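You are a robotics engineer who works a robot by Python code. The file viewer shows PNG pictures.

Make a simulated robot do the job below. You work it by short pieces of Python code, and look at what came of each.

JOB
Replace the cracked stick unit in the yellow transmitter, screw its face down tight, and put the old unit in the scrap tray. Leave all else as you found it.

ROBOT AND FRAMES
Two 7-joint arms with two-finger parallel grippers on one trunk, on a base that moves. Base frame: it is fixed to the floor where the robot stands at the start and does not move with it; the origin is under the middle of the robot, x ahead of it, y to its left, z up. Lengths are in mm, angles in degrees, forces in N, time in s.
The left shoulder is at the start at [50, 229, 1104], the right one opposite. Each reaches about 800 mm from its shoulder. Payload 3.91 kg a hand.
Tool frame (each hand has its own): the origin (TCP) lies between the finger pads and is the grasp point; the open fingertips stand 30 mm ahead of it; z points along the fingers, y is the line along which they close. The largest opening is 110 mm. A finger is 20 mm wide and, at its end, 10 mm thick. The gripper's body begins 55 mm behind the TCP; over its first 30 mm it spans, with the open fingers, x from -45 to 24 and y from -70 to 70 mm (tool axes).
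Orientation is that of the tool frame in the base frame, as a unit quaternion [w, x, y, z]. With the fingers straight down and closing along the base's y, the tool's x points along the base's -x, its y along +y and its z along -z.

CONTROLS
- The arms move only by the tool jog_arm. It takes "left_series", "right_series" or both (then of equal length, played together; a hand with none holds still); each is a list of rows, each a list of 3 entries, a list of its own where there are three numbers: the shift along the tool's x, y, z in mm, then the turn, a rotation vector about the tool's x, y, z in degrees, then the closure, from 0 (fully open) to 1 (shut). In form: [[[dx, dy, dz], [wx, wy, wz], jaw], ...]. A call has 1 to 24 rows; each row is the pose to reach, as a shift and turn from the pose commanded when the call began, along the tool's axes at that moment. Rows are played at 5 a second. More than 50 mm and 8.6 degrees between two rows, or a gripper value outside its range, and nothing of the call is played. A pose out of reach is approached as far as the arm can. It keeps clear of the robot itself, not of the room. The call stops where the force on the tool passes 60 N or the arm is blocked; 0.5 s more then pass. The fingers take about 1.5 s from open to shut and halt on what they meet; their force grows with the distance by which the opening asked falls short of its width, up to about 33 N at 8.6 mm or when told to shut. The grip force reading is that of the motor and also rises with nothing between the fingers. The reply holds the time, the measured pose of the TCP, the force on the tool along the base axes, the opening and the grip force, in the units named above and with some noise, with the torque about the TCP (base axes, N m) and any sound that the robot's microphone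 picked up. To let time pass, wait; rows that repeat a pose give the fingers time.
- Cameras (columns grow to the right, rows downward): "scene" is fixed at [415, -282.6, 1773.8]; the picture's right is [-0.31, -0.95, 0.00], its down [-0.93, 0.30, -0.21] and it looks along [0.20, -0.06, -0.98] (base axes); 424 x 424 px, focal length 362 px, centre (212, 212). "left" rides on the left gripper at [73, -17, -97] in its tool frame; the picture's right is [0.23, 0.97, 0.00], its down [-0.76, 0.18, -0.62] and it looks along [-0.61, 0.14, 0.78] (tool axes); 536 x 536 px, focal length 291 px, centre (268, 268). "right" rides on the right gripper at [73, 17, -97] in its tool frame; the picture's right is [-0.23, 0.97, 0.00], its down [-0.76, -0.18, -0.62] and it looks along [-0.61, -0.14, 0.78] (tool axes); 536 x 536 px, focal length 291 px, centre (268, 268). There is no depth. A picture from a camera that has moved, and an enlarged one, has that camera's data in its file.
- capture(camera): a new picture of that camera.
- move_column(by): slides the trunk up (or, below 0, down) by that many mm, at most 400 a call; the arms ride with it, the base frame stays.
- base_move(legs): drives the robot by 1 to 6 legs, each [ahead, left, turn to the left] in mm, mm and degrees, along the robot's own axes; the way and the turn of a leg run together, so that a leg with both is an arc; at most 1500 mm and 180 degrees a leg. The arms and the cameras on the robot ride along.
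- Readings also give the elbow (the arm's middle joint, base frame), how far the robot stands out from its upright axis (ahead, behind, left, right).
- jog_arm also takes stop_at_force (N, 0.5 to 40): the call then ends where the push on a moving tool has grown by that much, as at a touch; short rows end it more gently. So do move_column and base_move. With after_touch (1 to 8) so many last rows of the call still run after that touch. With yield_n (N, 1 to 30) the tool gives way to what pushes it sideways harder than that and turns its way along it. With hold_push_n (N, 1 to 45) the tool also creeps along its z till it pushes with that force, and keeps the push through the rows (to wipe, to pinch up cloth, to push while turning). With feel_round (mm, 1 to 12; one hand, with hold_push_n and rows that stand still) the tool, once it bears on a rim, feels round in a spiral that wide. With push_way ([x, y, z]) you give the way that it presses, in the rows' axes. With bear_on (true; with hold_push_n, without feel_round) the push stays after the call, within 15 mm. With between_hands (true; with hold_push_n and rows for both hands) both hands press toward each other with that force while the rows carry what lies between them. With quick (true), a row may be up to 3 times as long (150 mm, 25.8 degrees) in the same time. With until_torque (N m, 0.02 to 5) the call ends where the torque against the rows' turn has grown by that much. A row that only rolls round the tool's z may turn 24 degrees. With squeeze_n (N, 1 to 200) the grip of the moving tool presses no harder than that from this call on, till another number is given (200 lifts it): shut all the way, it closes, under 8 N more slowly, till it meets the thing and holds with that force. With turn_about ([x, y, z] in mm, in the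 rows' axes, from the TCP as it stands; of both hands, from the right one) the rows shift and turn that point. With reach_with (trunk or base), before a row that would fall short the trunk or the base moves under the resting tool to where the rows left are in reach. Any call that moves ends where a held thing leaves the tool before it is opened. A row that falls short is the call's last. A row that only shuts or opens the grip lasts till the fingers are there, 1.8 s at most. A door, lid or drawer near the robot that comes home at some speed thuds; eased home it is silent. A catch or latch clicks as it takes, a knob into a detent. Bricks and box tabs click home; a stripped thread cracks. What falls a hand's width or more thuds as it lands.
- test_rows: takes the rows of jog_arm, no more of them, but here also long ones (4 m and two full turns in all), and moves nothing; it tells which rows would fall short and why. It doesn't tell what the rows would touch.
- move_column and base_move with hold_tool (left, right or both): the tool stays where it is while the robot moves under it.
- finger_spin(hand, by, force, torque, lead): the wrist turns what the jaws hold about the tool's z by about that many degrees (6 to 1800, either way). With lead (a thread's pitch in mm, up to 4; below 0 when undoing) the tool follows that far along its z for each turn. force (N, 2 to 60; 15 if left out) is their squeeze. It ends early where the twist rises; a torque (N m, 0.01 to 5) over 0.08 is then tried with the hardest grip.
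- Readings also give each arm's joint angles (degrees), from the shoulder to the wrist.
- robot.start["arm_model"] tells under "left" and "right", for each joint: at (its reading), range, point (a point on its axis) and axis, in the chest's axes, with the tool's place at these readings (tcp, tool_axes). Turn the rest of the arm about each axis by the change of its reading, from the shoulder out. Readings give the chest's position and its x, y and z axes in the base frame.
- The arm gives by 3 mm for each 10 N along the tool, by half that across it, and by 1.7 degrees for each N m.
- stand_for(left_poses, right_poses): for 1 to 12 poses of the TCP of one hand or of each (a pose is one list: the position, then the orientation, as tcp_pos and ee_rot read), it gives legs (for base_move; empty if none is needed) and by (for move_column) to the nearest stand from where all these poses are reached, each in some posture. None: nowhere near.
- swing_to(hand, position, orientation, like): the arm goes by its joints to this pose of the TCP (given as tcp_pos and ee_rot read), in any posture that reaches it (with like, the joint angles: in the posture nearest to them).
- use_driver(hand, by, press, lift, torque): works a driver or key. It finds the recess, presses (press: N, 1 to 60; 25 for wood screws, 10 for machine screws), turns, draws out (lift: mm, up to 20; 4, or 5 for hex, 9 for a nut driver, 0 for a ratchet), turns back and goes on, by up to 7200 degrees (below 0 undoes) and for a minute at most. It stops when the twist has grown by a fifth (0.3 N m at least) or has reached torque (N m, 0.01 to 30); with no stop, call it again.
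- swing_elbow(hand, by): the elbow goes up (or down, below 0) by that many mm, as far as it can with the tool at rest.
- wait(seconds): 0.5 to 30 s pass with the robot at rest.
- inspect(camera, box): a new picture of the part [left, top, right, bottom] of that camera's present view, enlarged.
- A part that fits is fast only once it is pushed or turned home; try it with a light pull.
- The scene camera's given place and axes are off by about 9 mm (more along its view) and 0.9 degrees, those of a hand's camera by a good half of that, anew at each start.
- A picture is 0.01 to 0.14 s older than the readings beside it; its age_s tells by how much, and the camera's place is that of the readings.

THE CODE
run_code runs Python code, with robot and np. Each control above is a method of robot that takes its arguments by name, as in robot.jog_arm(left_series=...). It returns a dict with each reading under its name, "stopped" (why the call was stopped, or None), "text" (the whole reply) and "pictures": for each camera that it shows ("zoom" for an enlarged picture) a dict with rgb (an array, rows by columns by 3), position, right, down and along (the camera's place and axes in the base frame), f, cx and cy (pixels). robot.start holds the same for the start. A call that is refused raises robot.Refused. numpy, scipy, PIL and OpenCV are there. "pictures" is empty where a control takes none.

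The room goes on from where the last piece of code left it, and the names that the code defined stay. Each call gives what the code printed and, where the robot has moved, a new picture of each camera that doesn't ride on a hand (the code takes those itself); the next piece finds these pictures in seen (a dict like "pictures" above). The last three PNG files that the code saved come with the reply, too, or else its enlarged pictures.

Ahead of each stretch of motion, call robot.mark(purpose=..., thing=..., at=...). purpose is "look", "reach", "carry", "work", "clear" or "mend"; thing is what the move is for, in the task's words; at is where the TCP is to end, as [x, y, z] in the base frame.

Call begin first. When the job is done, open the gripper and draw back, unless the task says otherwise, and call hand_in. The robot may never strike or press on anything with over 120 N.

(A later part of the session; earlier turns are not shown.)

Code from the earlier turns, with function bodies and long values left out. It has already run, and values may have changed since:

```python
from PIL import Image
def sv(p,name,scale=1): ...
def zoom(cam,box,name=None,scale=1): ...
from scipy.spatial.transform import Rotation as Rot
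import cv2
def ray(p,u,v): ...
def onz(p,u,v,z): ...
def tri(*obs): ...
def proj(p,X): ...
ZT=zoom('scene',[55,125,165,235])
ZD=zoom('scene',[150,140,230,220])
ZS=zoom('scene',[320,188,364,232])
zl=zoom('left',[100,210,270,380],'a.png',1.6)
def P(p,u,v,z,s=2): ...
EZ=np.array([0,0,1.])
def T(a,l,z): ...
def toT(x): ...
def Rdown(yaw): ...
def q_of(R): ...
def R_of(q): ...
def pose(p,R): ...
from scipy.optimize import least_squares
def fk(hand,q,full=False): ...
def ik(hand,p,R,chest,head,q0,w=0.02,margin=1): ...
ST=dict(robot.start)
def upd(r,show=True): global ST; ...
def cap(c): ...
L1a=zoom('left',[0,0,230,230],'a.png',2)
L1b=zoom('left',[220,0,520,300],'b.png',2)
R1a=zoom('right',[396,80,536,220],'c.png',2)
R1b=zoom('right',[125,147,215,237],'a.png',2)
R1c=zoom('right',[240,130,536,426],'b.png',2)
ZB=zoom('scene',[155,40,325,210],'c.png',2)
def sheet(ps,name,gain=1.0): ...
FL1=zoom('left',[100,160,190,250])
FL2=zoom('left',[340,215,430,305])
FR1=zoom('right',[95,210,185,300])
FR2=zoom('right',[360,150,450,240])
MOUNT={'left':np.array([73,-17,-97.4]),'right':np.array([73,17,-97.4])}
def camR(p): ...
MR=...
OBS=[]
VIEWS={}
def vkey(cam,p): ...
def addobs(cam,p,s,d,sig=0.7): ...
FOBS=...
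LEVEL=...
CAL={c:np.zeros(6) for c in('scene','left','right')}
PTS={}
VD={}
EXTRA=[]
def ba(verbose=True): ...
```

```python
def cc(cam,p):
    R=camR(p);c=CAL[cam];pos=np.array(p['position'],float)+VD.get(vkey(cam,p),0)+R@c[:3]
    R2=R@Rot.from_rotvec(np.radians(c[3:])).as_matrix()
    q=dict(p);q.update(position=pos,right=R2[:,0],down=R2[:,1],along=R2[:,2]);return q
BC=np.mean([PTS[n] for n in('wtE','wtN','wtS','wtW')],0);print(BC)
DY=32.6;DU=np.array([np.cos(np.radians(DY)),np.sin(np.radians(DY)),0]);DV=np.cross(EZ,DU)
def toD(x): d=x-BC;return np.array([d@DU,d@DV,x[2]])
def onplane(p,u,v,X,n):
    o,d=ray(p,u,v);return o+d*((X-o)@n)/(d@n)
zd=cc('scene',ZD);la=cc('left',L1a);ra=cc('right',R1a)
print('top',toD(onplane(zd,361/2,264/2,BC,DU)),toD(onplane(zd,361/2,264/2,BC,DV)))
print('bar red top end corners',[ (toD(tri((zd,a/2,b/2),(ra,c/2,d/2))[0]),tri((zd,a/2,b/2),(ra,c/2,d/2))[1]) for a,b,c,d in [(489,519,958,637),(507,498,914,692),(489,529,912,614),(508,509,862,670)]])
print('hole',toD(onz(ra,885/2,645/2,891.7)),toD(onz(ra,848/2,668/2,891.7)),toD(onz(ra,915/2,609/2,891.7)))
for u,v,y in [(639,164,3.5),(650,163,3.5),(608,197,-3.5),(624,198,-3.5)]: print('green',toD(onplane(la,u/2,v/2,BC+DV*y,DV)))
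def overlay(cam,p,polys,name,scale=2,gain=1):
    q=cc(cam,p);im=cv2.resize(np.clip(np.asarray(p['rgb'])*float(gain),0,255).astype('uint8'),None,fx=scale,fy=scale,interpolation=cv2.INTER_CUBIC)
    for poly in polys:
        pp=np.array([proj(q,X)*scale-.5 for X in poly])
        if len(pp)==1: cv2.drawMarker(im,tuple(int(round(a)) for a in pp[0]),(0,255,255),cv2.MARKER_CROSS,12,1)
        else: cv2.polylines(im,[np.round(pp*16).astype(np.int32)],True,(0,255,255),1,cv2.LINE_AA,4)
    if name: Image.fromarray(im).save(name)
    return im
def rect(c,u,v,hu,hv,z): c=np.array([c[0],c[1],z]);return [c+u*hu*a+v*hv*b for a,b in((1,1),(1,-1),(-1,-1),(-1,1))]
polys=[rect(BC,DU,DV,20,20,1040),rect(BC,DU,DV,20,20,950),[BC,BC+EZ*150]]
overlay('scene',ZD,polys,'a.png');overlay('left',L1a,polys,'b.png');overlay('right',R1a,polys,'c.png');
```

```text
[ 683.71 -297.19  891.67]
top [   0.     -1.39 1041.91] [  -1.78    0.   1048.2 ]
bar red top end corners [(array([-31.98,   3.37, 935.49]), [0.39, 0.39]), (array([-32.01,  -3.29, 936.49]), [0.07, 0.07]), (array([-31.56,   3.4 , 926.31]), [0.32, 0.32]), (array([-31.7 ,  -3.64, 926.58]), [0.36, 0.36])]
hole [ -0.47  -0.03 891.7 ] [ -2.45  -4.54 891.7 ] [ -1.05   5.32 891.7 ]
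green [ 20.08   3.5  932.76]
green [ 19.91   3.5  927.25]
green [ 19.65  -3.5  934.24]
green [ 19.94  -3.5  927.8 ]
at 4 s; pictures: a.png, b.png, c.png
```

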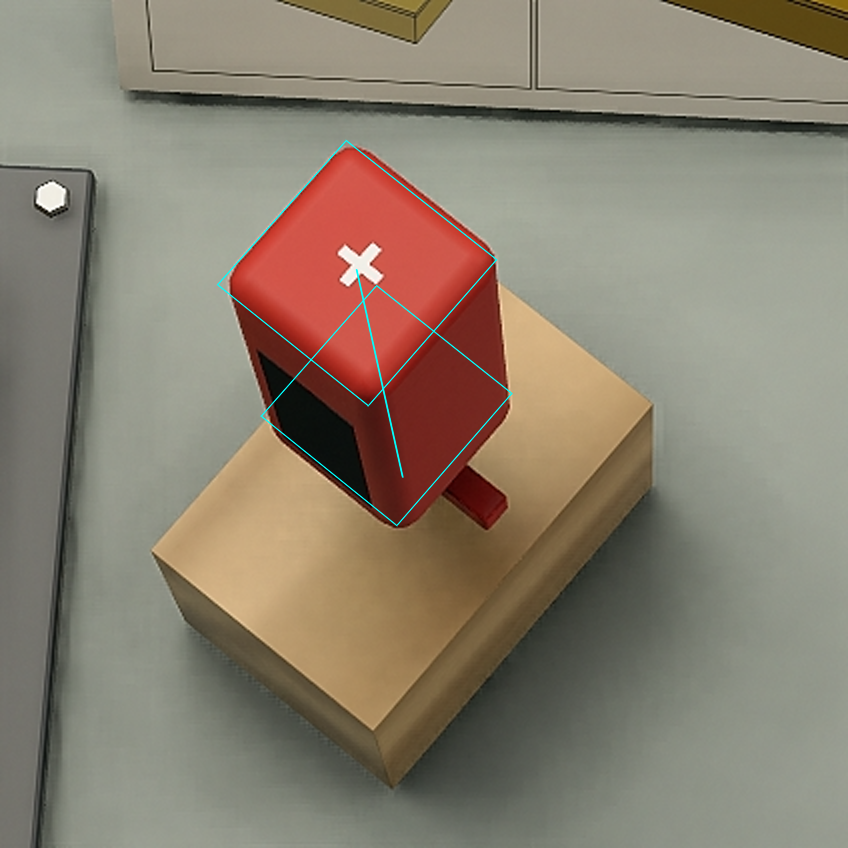

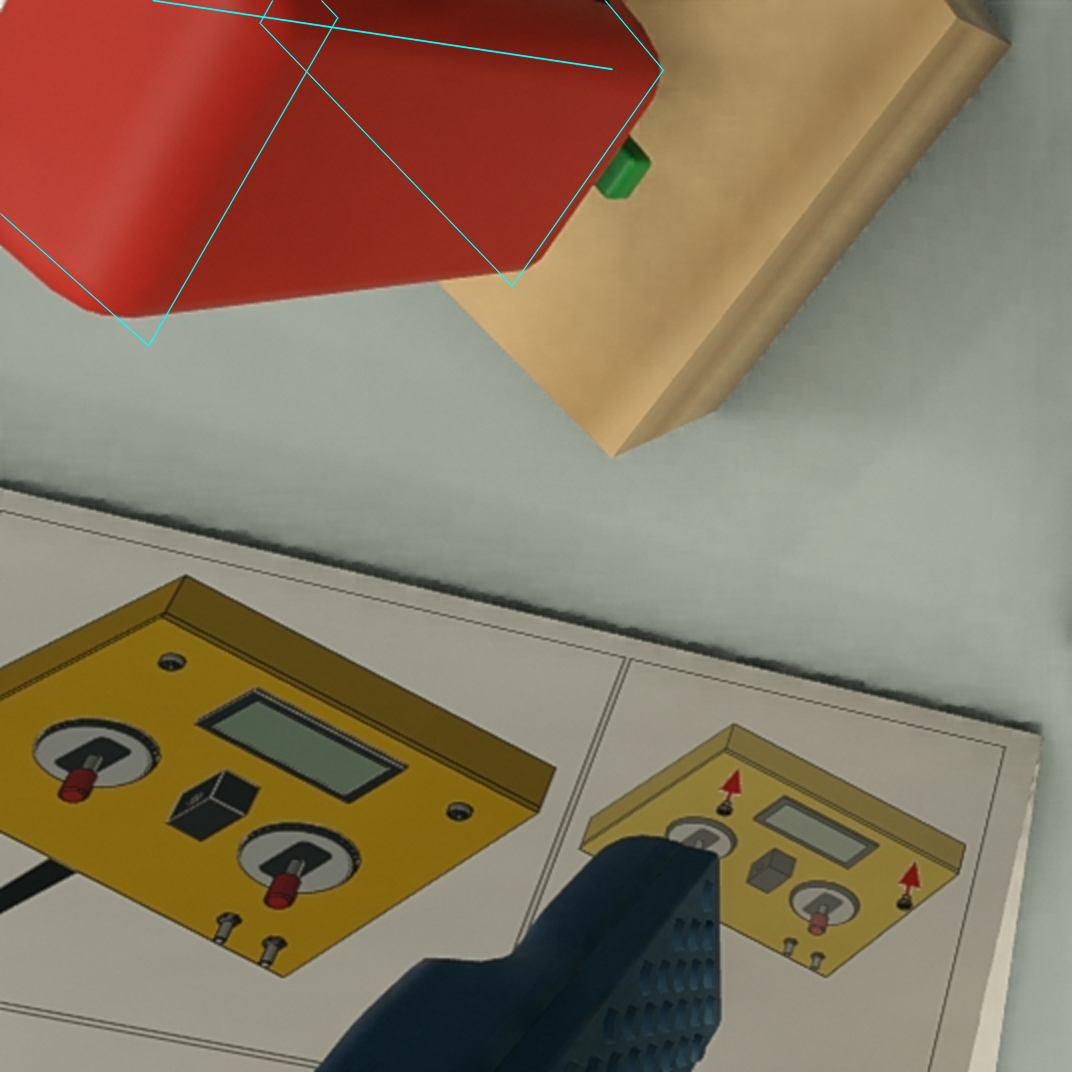

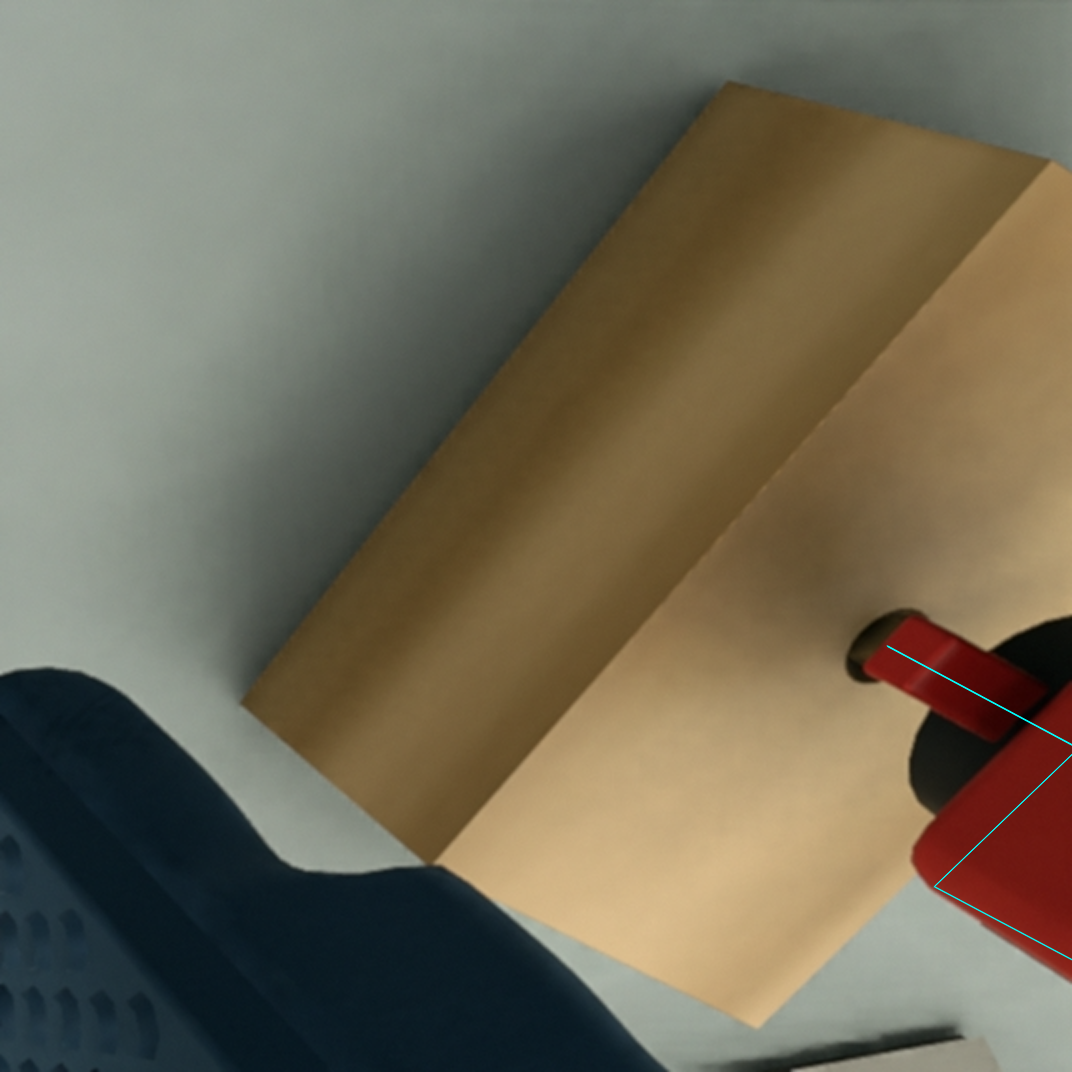

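```python
from scipy.spatial.transform import Slerp
JAW={'left':0.,'right':0.}
def meas(h): return np.array(ST[h+'_tcp_pos'],float),R_of(ST[h+'_ee_rot'])
CMD={h:meas(h) for h in JAW}
def jw(mm): return float(np.clip(1-mm/110,0,1))
def plan(h,wps,step=40,ang=8.0,n=None,blend=25):
    """wps: list of (pos,R or None,jaw or None); returns absolute poses along a corner-rounded path"""
    p,R=CMD[h];j=JAW[h];Ps=[np.array(p)];Rs=[R];Js=[j]
    for w in wps:
        Ps.append(np.array(w[0],float) if w[0] is not None else Ps[-1]);Rs.append(w[1] if len(w)>1 and w[1] is not None else Rs[-1]);Js.append(w[2] if len(w)>2 and w[2] is not None else Js[-1])
    c=[max(np.linalg.norm(Ps[i+1]-Ps[i])/step,np.degrees((Rs[i].inv()*Rs[i+1]).magnitude())/ang,0.3) for i in range(len(wps))]
    s=np.r_[0,np.cumsum(c)];N=n or max(1,int(np.ceil(s[-1]-1e-6)))
    ts=np.linspace(0,s[-1],N+1)[1:];sl=Slerp(s,Rot.concatenate(Rs));Ps=np.array(Ps)
    def lin(t): return np.array([np.interp(t,s,Ps[:,k]) for k in range(3)])
    out=[]
    for t in ts:
        t=min(t,s[-1]);w=min(blend/step,t,s[-1]-t)
        pp=np.mean([lin(t+d) for d in np.linspace(-w,w,9)],0)
        out.append((pp,sl(t),float(np.interp(t,s,Js))))
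    return out
def rows_of(h,ab):
    p,R=CMD[h]
    return [[[float(v) for v in R.inv().apply(q-p)],[float(v) for v in np.degrees((R.inv()*Q).as_rotvec())],float(np.clip(j,0,1))] for q,Q,j in ab]
def brief(hs=('left','right')):
    for h in hs:
        p,R=meas(h);M=R.as_matrix()
        print(h,'tcp',p,'T',toT(p),'yaw %.1f'%np.degrees(np.arctan2(-M[0,1],M[1,1])),'z',(M[:,2]*100),'F',ST[h+'_force'],'M',ST[h+'_ft_torque'],'gap',ST[h+'_finger_gap'],'gf',ST[h+'_gripper_force'],'q',np.round(ST[h+'_joint angles']))
    known=set(robot.start.keys())
    print('t',ST['time_s'],'stopped',ST['stopped'],{k:v for k,v in ST.items() if k not in known})
def go(left=None,right=None,step=40,ang=8.0,hold=0,test=False,blend=25,quiet=False,**kw):
    W={h:w for h,w in(('left',left),('right',right)) if w}
    N=max(len(plan(h,w,step,ang)) for h,w in W.items())
    A={h:plan(h,w,step,ang,N,blend) for h,w in W.items()}
    for h in A: A[h]+= [A[h][-1]]*hold
    N+=hold
    if test:
        idx=np.unique(np.round(np.linspace(0,N-1,min(N,24))).astype(int))
        r=robot.test_rows(**{h+'_series':rows_of(h,[A[h][i] for i in idx]) for h in A});print(N,'rows:',r['text']);return A
    k=int(np.ceil(N/24));b=np.round(np.linspace(0,N,k+1)).astype(int)
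    for i in range(k):
        r=upd(robot.jog_arm(**{h+'_series':rows_of(h,A[h][b[i]:b[i+1]]) for h in A},**kw),False)
        for h in A:
            p,R,j=A[h][b[i+1]-1];mp,mR=meas(h);JAW[h]=j
            if r['stopped'] or 'hold_push_n' in kw or 'yield_n' in kw or np.linalg.norm(mp-p)>6: CMD[h]=(mp,mR)
            elif np.linalg.norm(r[h+'_force'][:2])<2 and r[h+'_force'][2]<1.5: CMD[h]=(p+0.35*(mp-p),R*Rot.from_rotvec(0.35*(R.inv()*mR).as_rotvec()))
            else: CMD[h]=(p,R)
        if r['stopped']: break
    if not quiet: brief(tuple(A))
    return r
def mark(purpose,thing,at): robot.mark(purpose=purpose,thing=thing,at=[float(round(v,1)) for v in at])
RD=Rdown(DY)
DG=np.array([BC[0],BC[1],998.])-0.7*DU-0.7*DV
go(left=[(DG+EZ*88,RD,jw(70))],test=True)
mark('reach','electric driver',DG)
go(left=[(DG+EZ*88,RD,jw(70))],step=30,ang=7)
L2=cap('left');L2a=zoom('left',[130,40,430,340])
polys=[rect(DG,DU,DV,20,20,1043),rect(DG,DU,DV,20,20,941)]+[[PTS[n]] for n in PTS]
overlay('left',L2,polys,'a.png');overlay('left',L2a,polys,'b.png');
```

```text
7 rows: every row is in reach
left tcp [ 685.8 -298.9 1086.3] T [ 747.05  -39.8  1086.3 ] yaw 32.5 z [  -0.36    0.52 -100.  ] F [-0.1, -0.2, -0.3] M [0.01, 0.02, 0.01] gap 69.8 gf 0.0 q [104.  -6. -90.  72. -77.  93. -48.]
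t 6.0 stopped None {"left joints allow a turn about the tool's z of": [120.0, -240.0]}
at 6 s; pictures: scene, a.png, b.png
```

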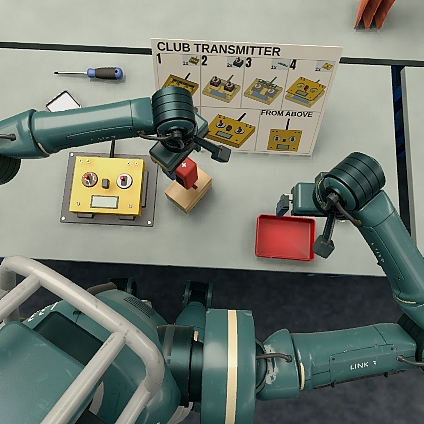

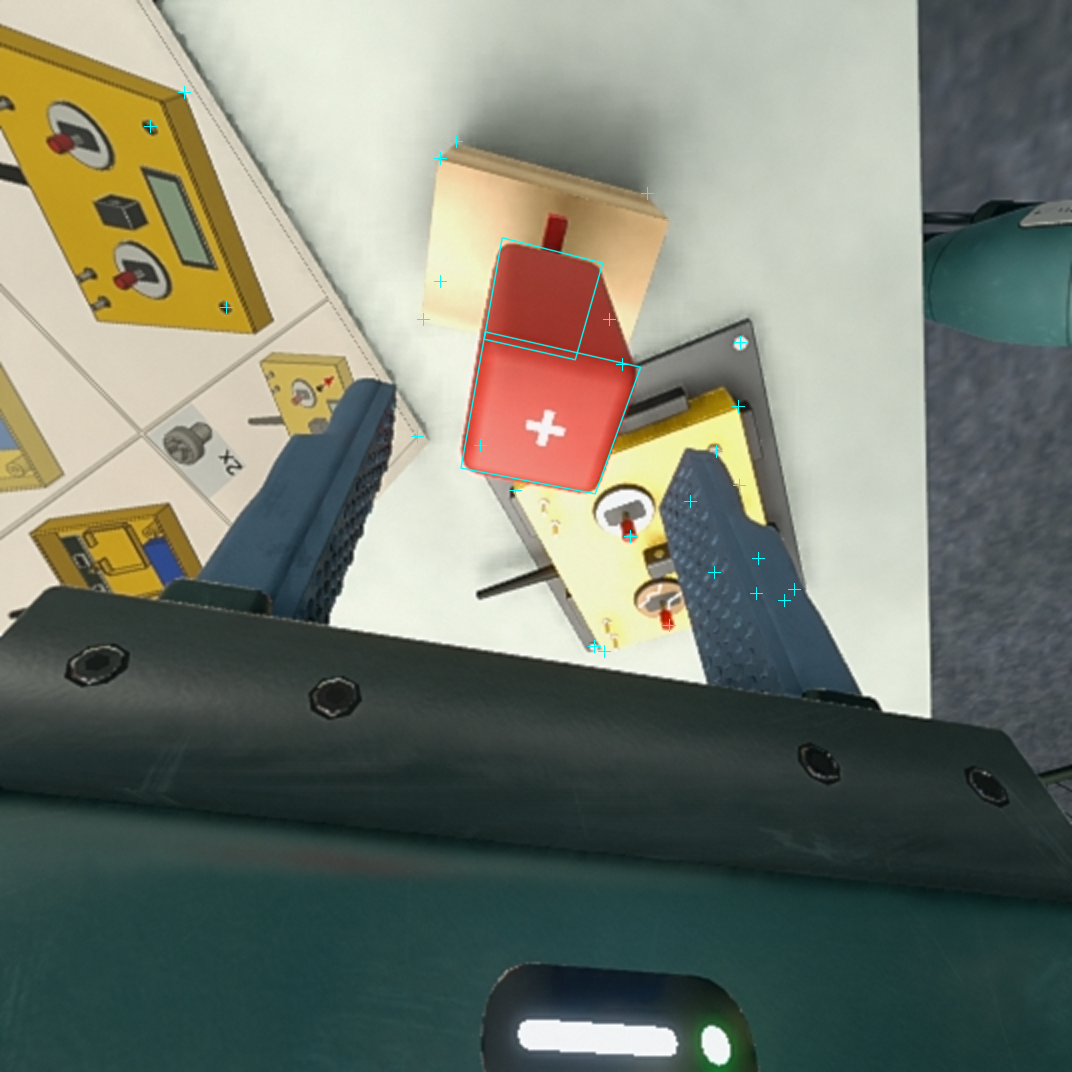

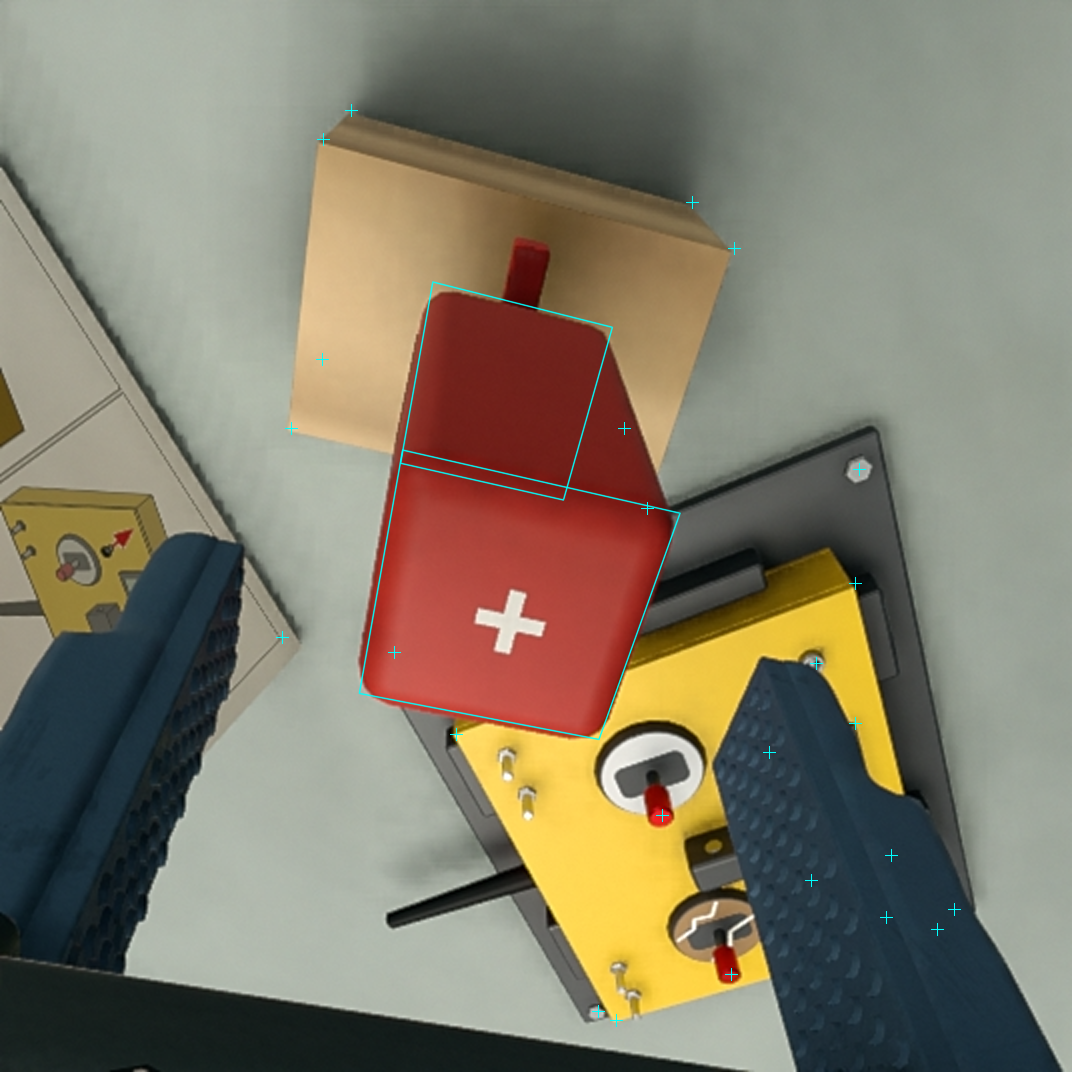

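```python
addobs('left',L2a,2,dict(wbE=(350,113),wtE=(320,143),wbS=(692,206),wtS=(733,253),wtN=(289,431),bNR=(858,470),fNR=(854,586),fFR=(454,736),kR=(660,817),kL=(729,976),bFL=(596,1013),pBL=(281,637),dtop=(510,622)))
addobs('left',L2,2,dict(psR=(150,128),psL=(226,308),pbc=(183,93)))
addobs('scene',ZD,2,dict(dtop=(361,264)))
ba()
for n in ('dtop','sL','sR','fNL','fNR','fFR','fFL','kL','kR','wbS','wtS'): print(n,PTS[n],toT(PTS[n]))
BC=np.mean([PTS[n] for n in('wtE','wtN','wtS','wtW')],0);print(BC,toD(PTS['dtop']))
def tcp_from_cam(h,p):
    R=camR(p)@MR[h].T;return np.array(p['position'])-R@MOUNT[h],Rot.from_matrix(R)
print(tcp_from_cam('left',L2)[0],tcp_from_cam('left',L2)[1].as_matrix()[:,2]*100,CMD['left'][0])
print(ST['text'])
```

```text
{'scene': array([-11.18,  -4.41,  -4.47,  -0.21,   0.22,  -0.  ]), 'left': array([-0.39,  0.27, -0.47, -0.1 , -0.  , -0.02]), 'right': array([ 4.05,  2.58,  8.29, -0.1 , -0.54,  0.09])} [ 9.76 56.13 29.96]
[('left', array([0.23, 0.81, 0.11])), ('left', array([-0.48, -0.43,  0.22])), ('right', array([ 0.7 , -0.33, -0.08])), ('left', array([-0.51, -0.06, -0.29]))]
rms 0.42288841259856286 finger 0.41418251200684425
dtop [ 683.33 -297.98 1046.15] [ 744.42  -39.81 1046.15]
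sL [730.55 -12.86 867.91] [688.79 243.8  867.91]
sR [ 682.68 -139.32  867.91] [688.24 108.58 867.91]
fNL [720.04  14.67 862.88] [669.3  265.9  862.88]
fNR [ 656.61 -153.19  862.89] [668.68  86.46 862.89]
fFR [ 796.65 -204.82  862.84] [817.93  87.14 862.84]
fFL [859.56 -37.29 862.88] [818.19 266.1  862.88]
kL [785.86 -56.34 893.21] [755.82 222.44 893.21]
kR [ 753.47 -142.1   893.2 ] [755.52 130.77 893.2 ]
wbS [ 626.51 -272.21  822.3 ] [682.17 -35.56 822.3 ]
wtS [ 626.68 -271.99  891.19] [682.25 -35.3  891.19]
[ 684.15 -297.11  891.24] [  -1.16   -0.3  1046.15]
[ 686.14 -298.86 1086.86] [  -0.32    0.42 -100.  ] [ 684.3  -298.42 1086.11]
time_s: 6.0
left_tcp_pos: [685.8, -298.9, 1086.3]
left_ee_rot: [-0.001, -0.28, 0.96, 0.003]
left_force: [-0.1, -0.2, -0.3]
left_ft_torque: [0.01, 0.02, 0.01]
left_finger_gap: 69.8
left_gripper_force: 0.0
left_joint angles: [103.6, -6.0, -89.5, 72.5, -76.7, 93.3, -48.1]
left_elbow: [715.0, -1.3, 1255.2]
right_tcp_pos: [496.5, -499.2, 1122.8]
right_ee_rot: [0.0, 0.178, 0.984, 0.0]
right_force: [0.4, -0.3, -0.5]
right_ft_torque: [0.01, -0.01, 0.03]
right_finger_gap: 110.0
right_gripper_force: 0.1
right_joint angles: [71.9, 82.6, -43.2, 122.9, -75.5, 115.2, -137.5]
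right_elbow: [241.9, -582.3, 1181.6]
left joints allow a turn about the tool's z of: [120.0, -240.0]
trunk travel left (down, up): [-403.0, 100.0]
robot x, y, heading: [333.5, -42.5, -20.3]
stands out: [483.0, 295.0, 295.0, 600.0]
chest position: [327.2, -45.1, 1183.3]
chest axes: [[0.9369, -0.3497, 0.0], [0.3497, 0.9369, -0.0002], [0.0001, 0.0002, 1.0]]
at 6 s; pictures: none, as the robot has not moved
```

```python
DG=np.array([683.6,-297.8,1000.])
go(left=[(DG,RD,jw(56))],step=25)
L3=cap('left');print(tcp_from_cam('left',L3)[0],CMD['left'][0])
polys=[rect(DG,DU,DV,20,20,1043),rect(DG,DU,DV,20,20,941)]+[[PTS[n]] for n in PTS]
overlay('left',L3,polys,'a.png');
```

```text
left tcp [ 685.1 -298.5 1000.5] T [ 746.25  -39.67 1000.5 ] yaw 32.5 z [   0.38    0.11 -100.  ] F [-0.1, 0.3, 0.9] M [-0.01, -0.01, -0.01] gap 56.0 gf 0.1 q [ 96.  -5. -96.  76. -83.  85. -46.]
t 7.2 stopped None {"left joints allow a turn about the tool's z of": [120.0, -220.0]}
[ 685.52 -299.07 1000.8 ] [ 684.13 -298.05 1000.17]
at 7 s; pictures: scene, a.png
```

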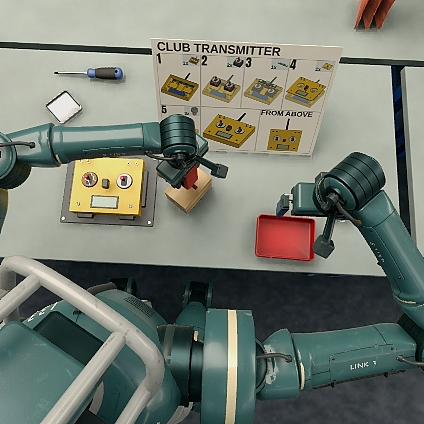

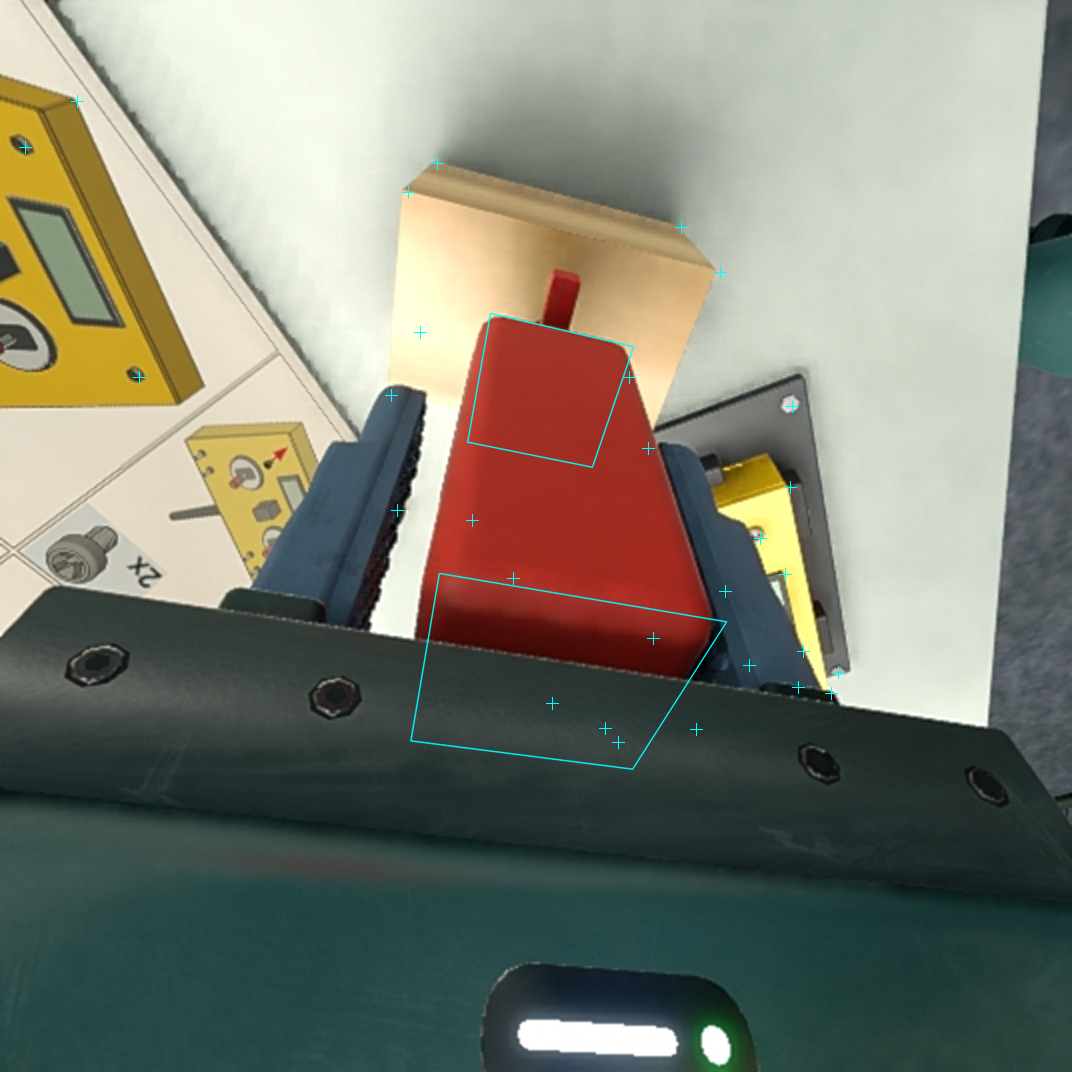

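```python
def loc(cam,p,s,d,store=True):
    k=vkey(cam,p);VD.pop(k,None);q=cc(cam,p)
    def f(x):
        qq=dict(q);qq['position']=q['position']+x
        return np.r_[np.concatenate([proj(qq,PTS[n])-np.array(uv)/s for n,uv in d.items()])/0.6,x/1.5]
    r=least_squares(f,np.zeros(3))
    if store: VD[k]=r.x
    t=tcp_from_cam(cam,p)[0]+r.x
    print('shift',r.x,'res',r.fun[:-3].round(1),'true tcp',t);return t
L3a=zoom('left',[180,50,440,310],'a.png',2)
loc('left',L3,2,dict(wtE=(403,190),wtS=(715,271),wbE=(434,161),bNR=(790,404),psL=(136,374),psR=(22,145)))
```

```text
shift [-0.67  1.54  0.8 ] res [ 0.2 -0.   0.6 -1.1  0.1 -0.  -0.7  0.1  0.2  1.1 -0.2  0.3] true tcp [ 684.85 -297.54 1001.6 ]
at 7 s; pictures: a.png
```

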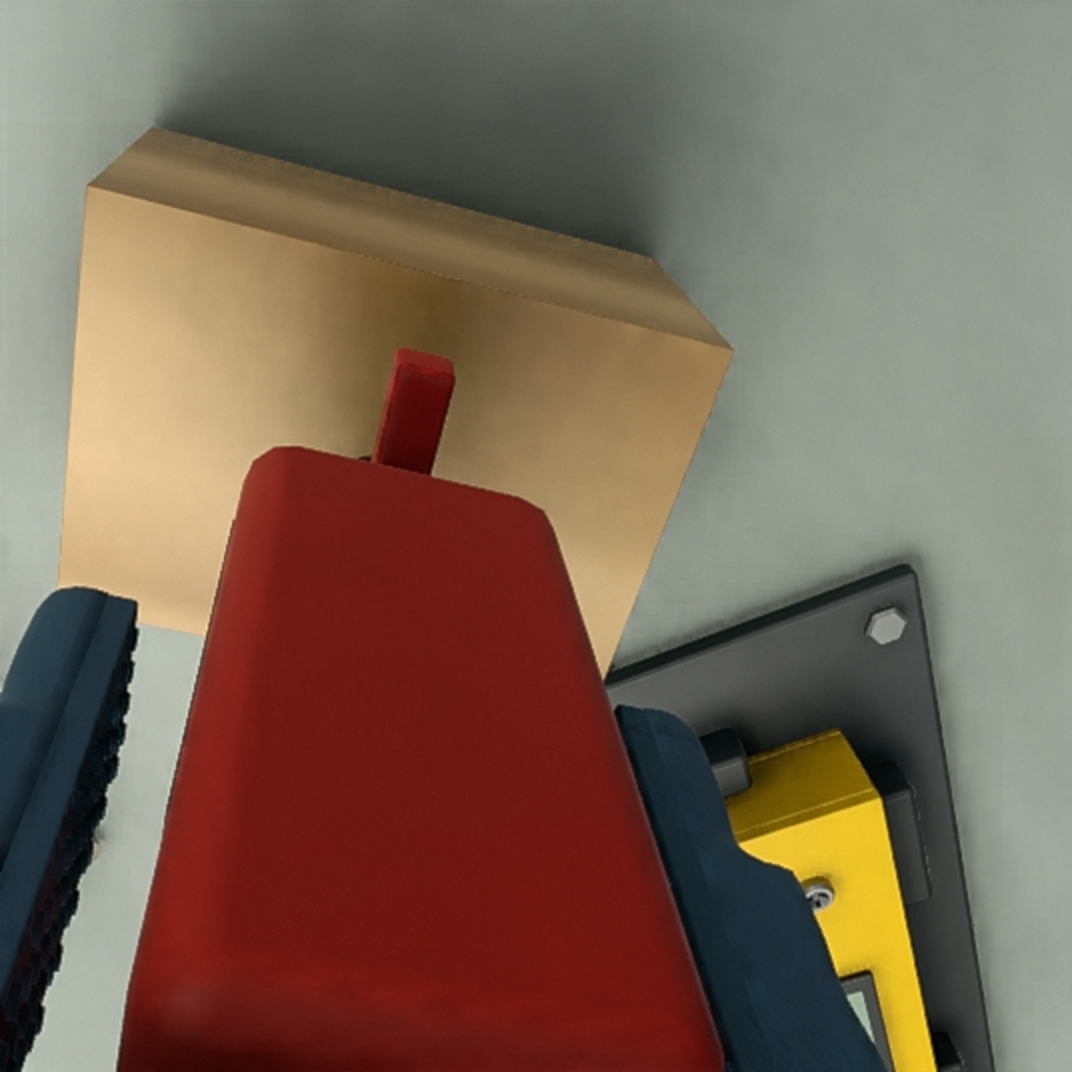

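```python
addobs('left',L3a,2,dict(wtE=(87,185),wtS=(734,351),wbE=(155,126),wbS=(649,257),bNR=(885,626),fNR=(878,796)))
p=CMD['left'][0]+[-1,-0.2,-1.5]
go(left=[(p,RD,jw(44))],quiet=True)
go(left=[(None,None,1)])
L4=cap('left');L4a=zoom('left',[180,50,440,310],'a.png',2)
GRIP_D=meas('left');print(tcp_from_cam('left',L4)[0])
mark('carry','electric driver',DG+EZ*95)
go(left=[(CMD['left'][0]+EZ*95,None,1)],step=20)
L5=cap('left');L5a=zoom('left',[230,90,330,190],'b.png',2)
R5=cap('right');sv(R5,'c.png',1.6)
```

```text
left tcp [ 683.9 -299.4  999.4] T [745.44 -40.93 999.4 ] yaw 32.5 z [  -0.52   -0.36 -100.  ] F [0.2, 1.1, 0.5] M [0.03, -0.02, 0.01] gap 42.1 gf 33.0 q [ 96.  -5. -96.  76. -83.  85. -46.]
t 8.8 stopped None {'left_mean force': [-0.37, 0.3, -0.13], 'right_mean force': [-0.02, -0.09, 0.36], "left joints allow a turn about the tool's z of": [120.0, -220.0]}
[ 685.76 -298.46 1000.38]
left tcp [ 683.6 -298.  1096.1] T [ 744.67  -39.73 1096.1 ] yaw 32.5 z [  -0.71   -0.42 -100.  ] F [-0.1, -1.0, -2.9] M [0.01, 0.01, 0.0] gap 41.8 gf 32.6 q [104.  -6. -88.  73. -76.  94. -48.]
t 10.2 stopped None {"left joints allow a turn about the tool's z of": [120.0, -240.0]}
at 10 s; pictures: scene, a.png, b.png, c.png
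```

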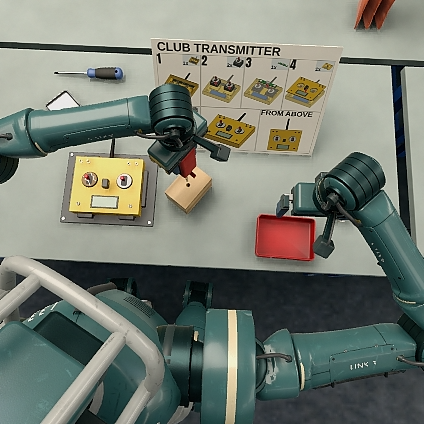

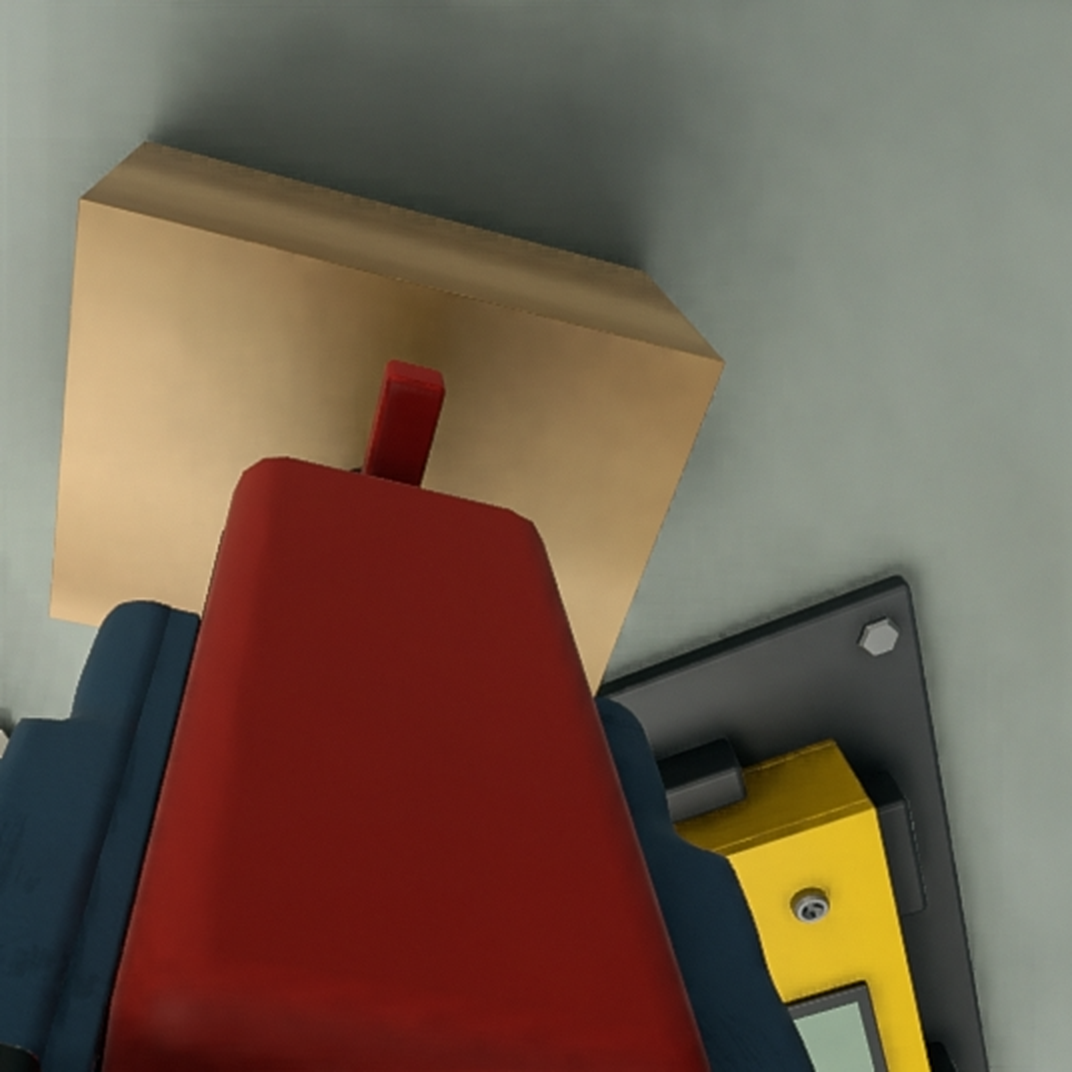

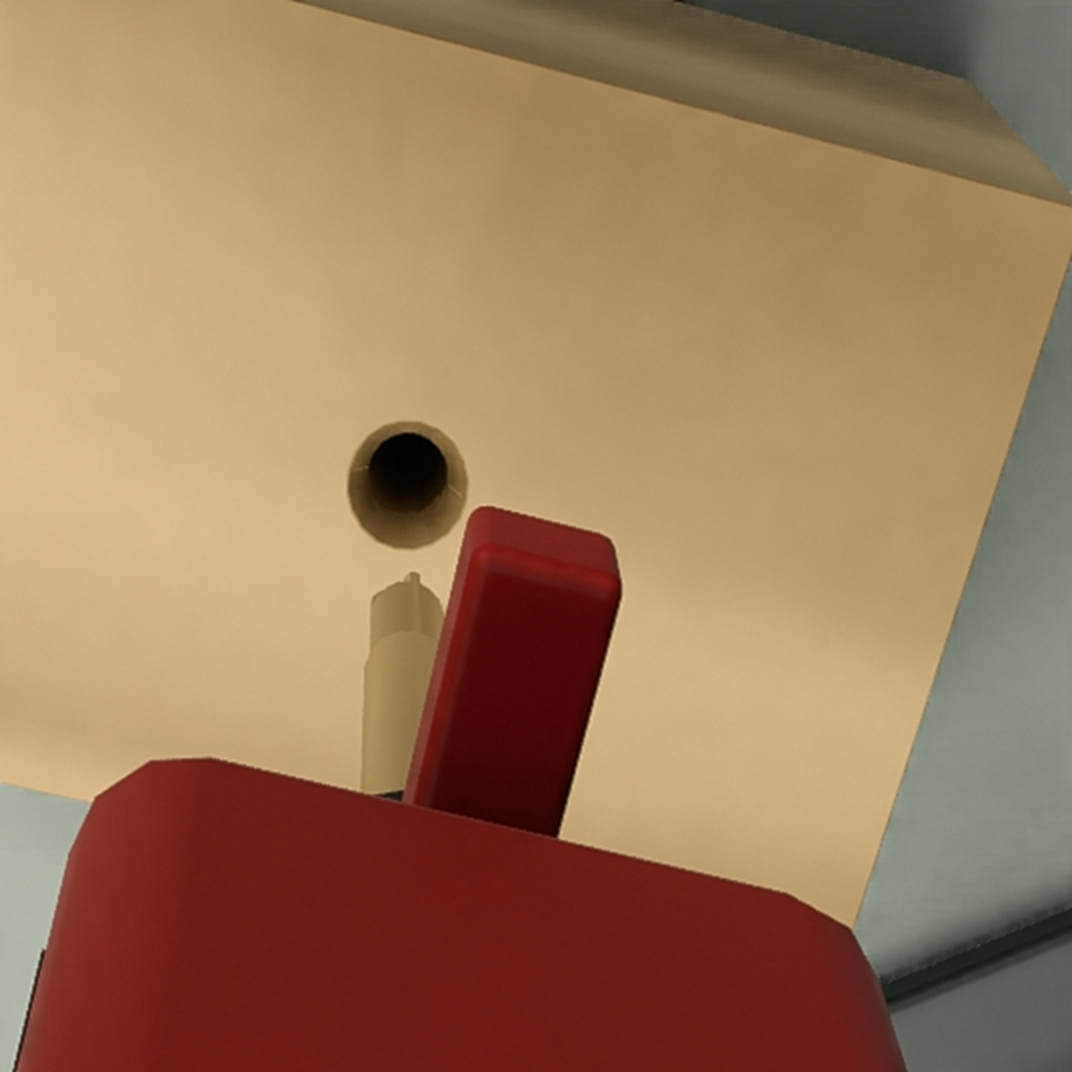

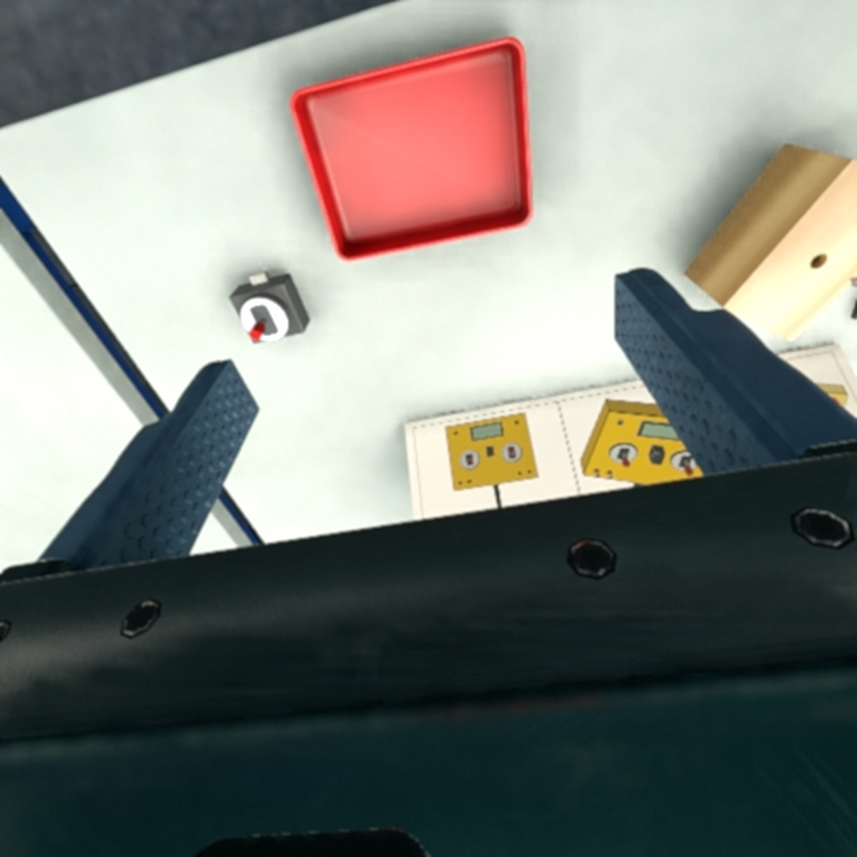

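```python
S5a=zoom('scene',[165,150,215,200],'a.png',2)
R5a=zoom('right',[466,140,536,210],'b.png',2)
L5b=zoom('left',[130,40,430,340],'c.png',2)
```

```text
at 10 s; pictures: a.png, b.png, c.png
```

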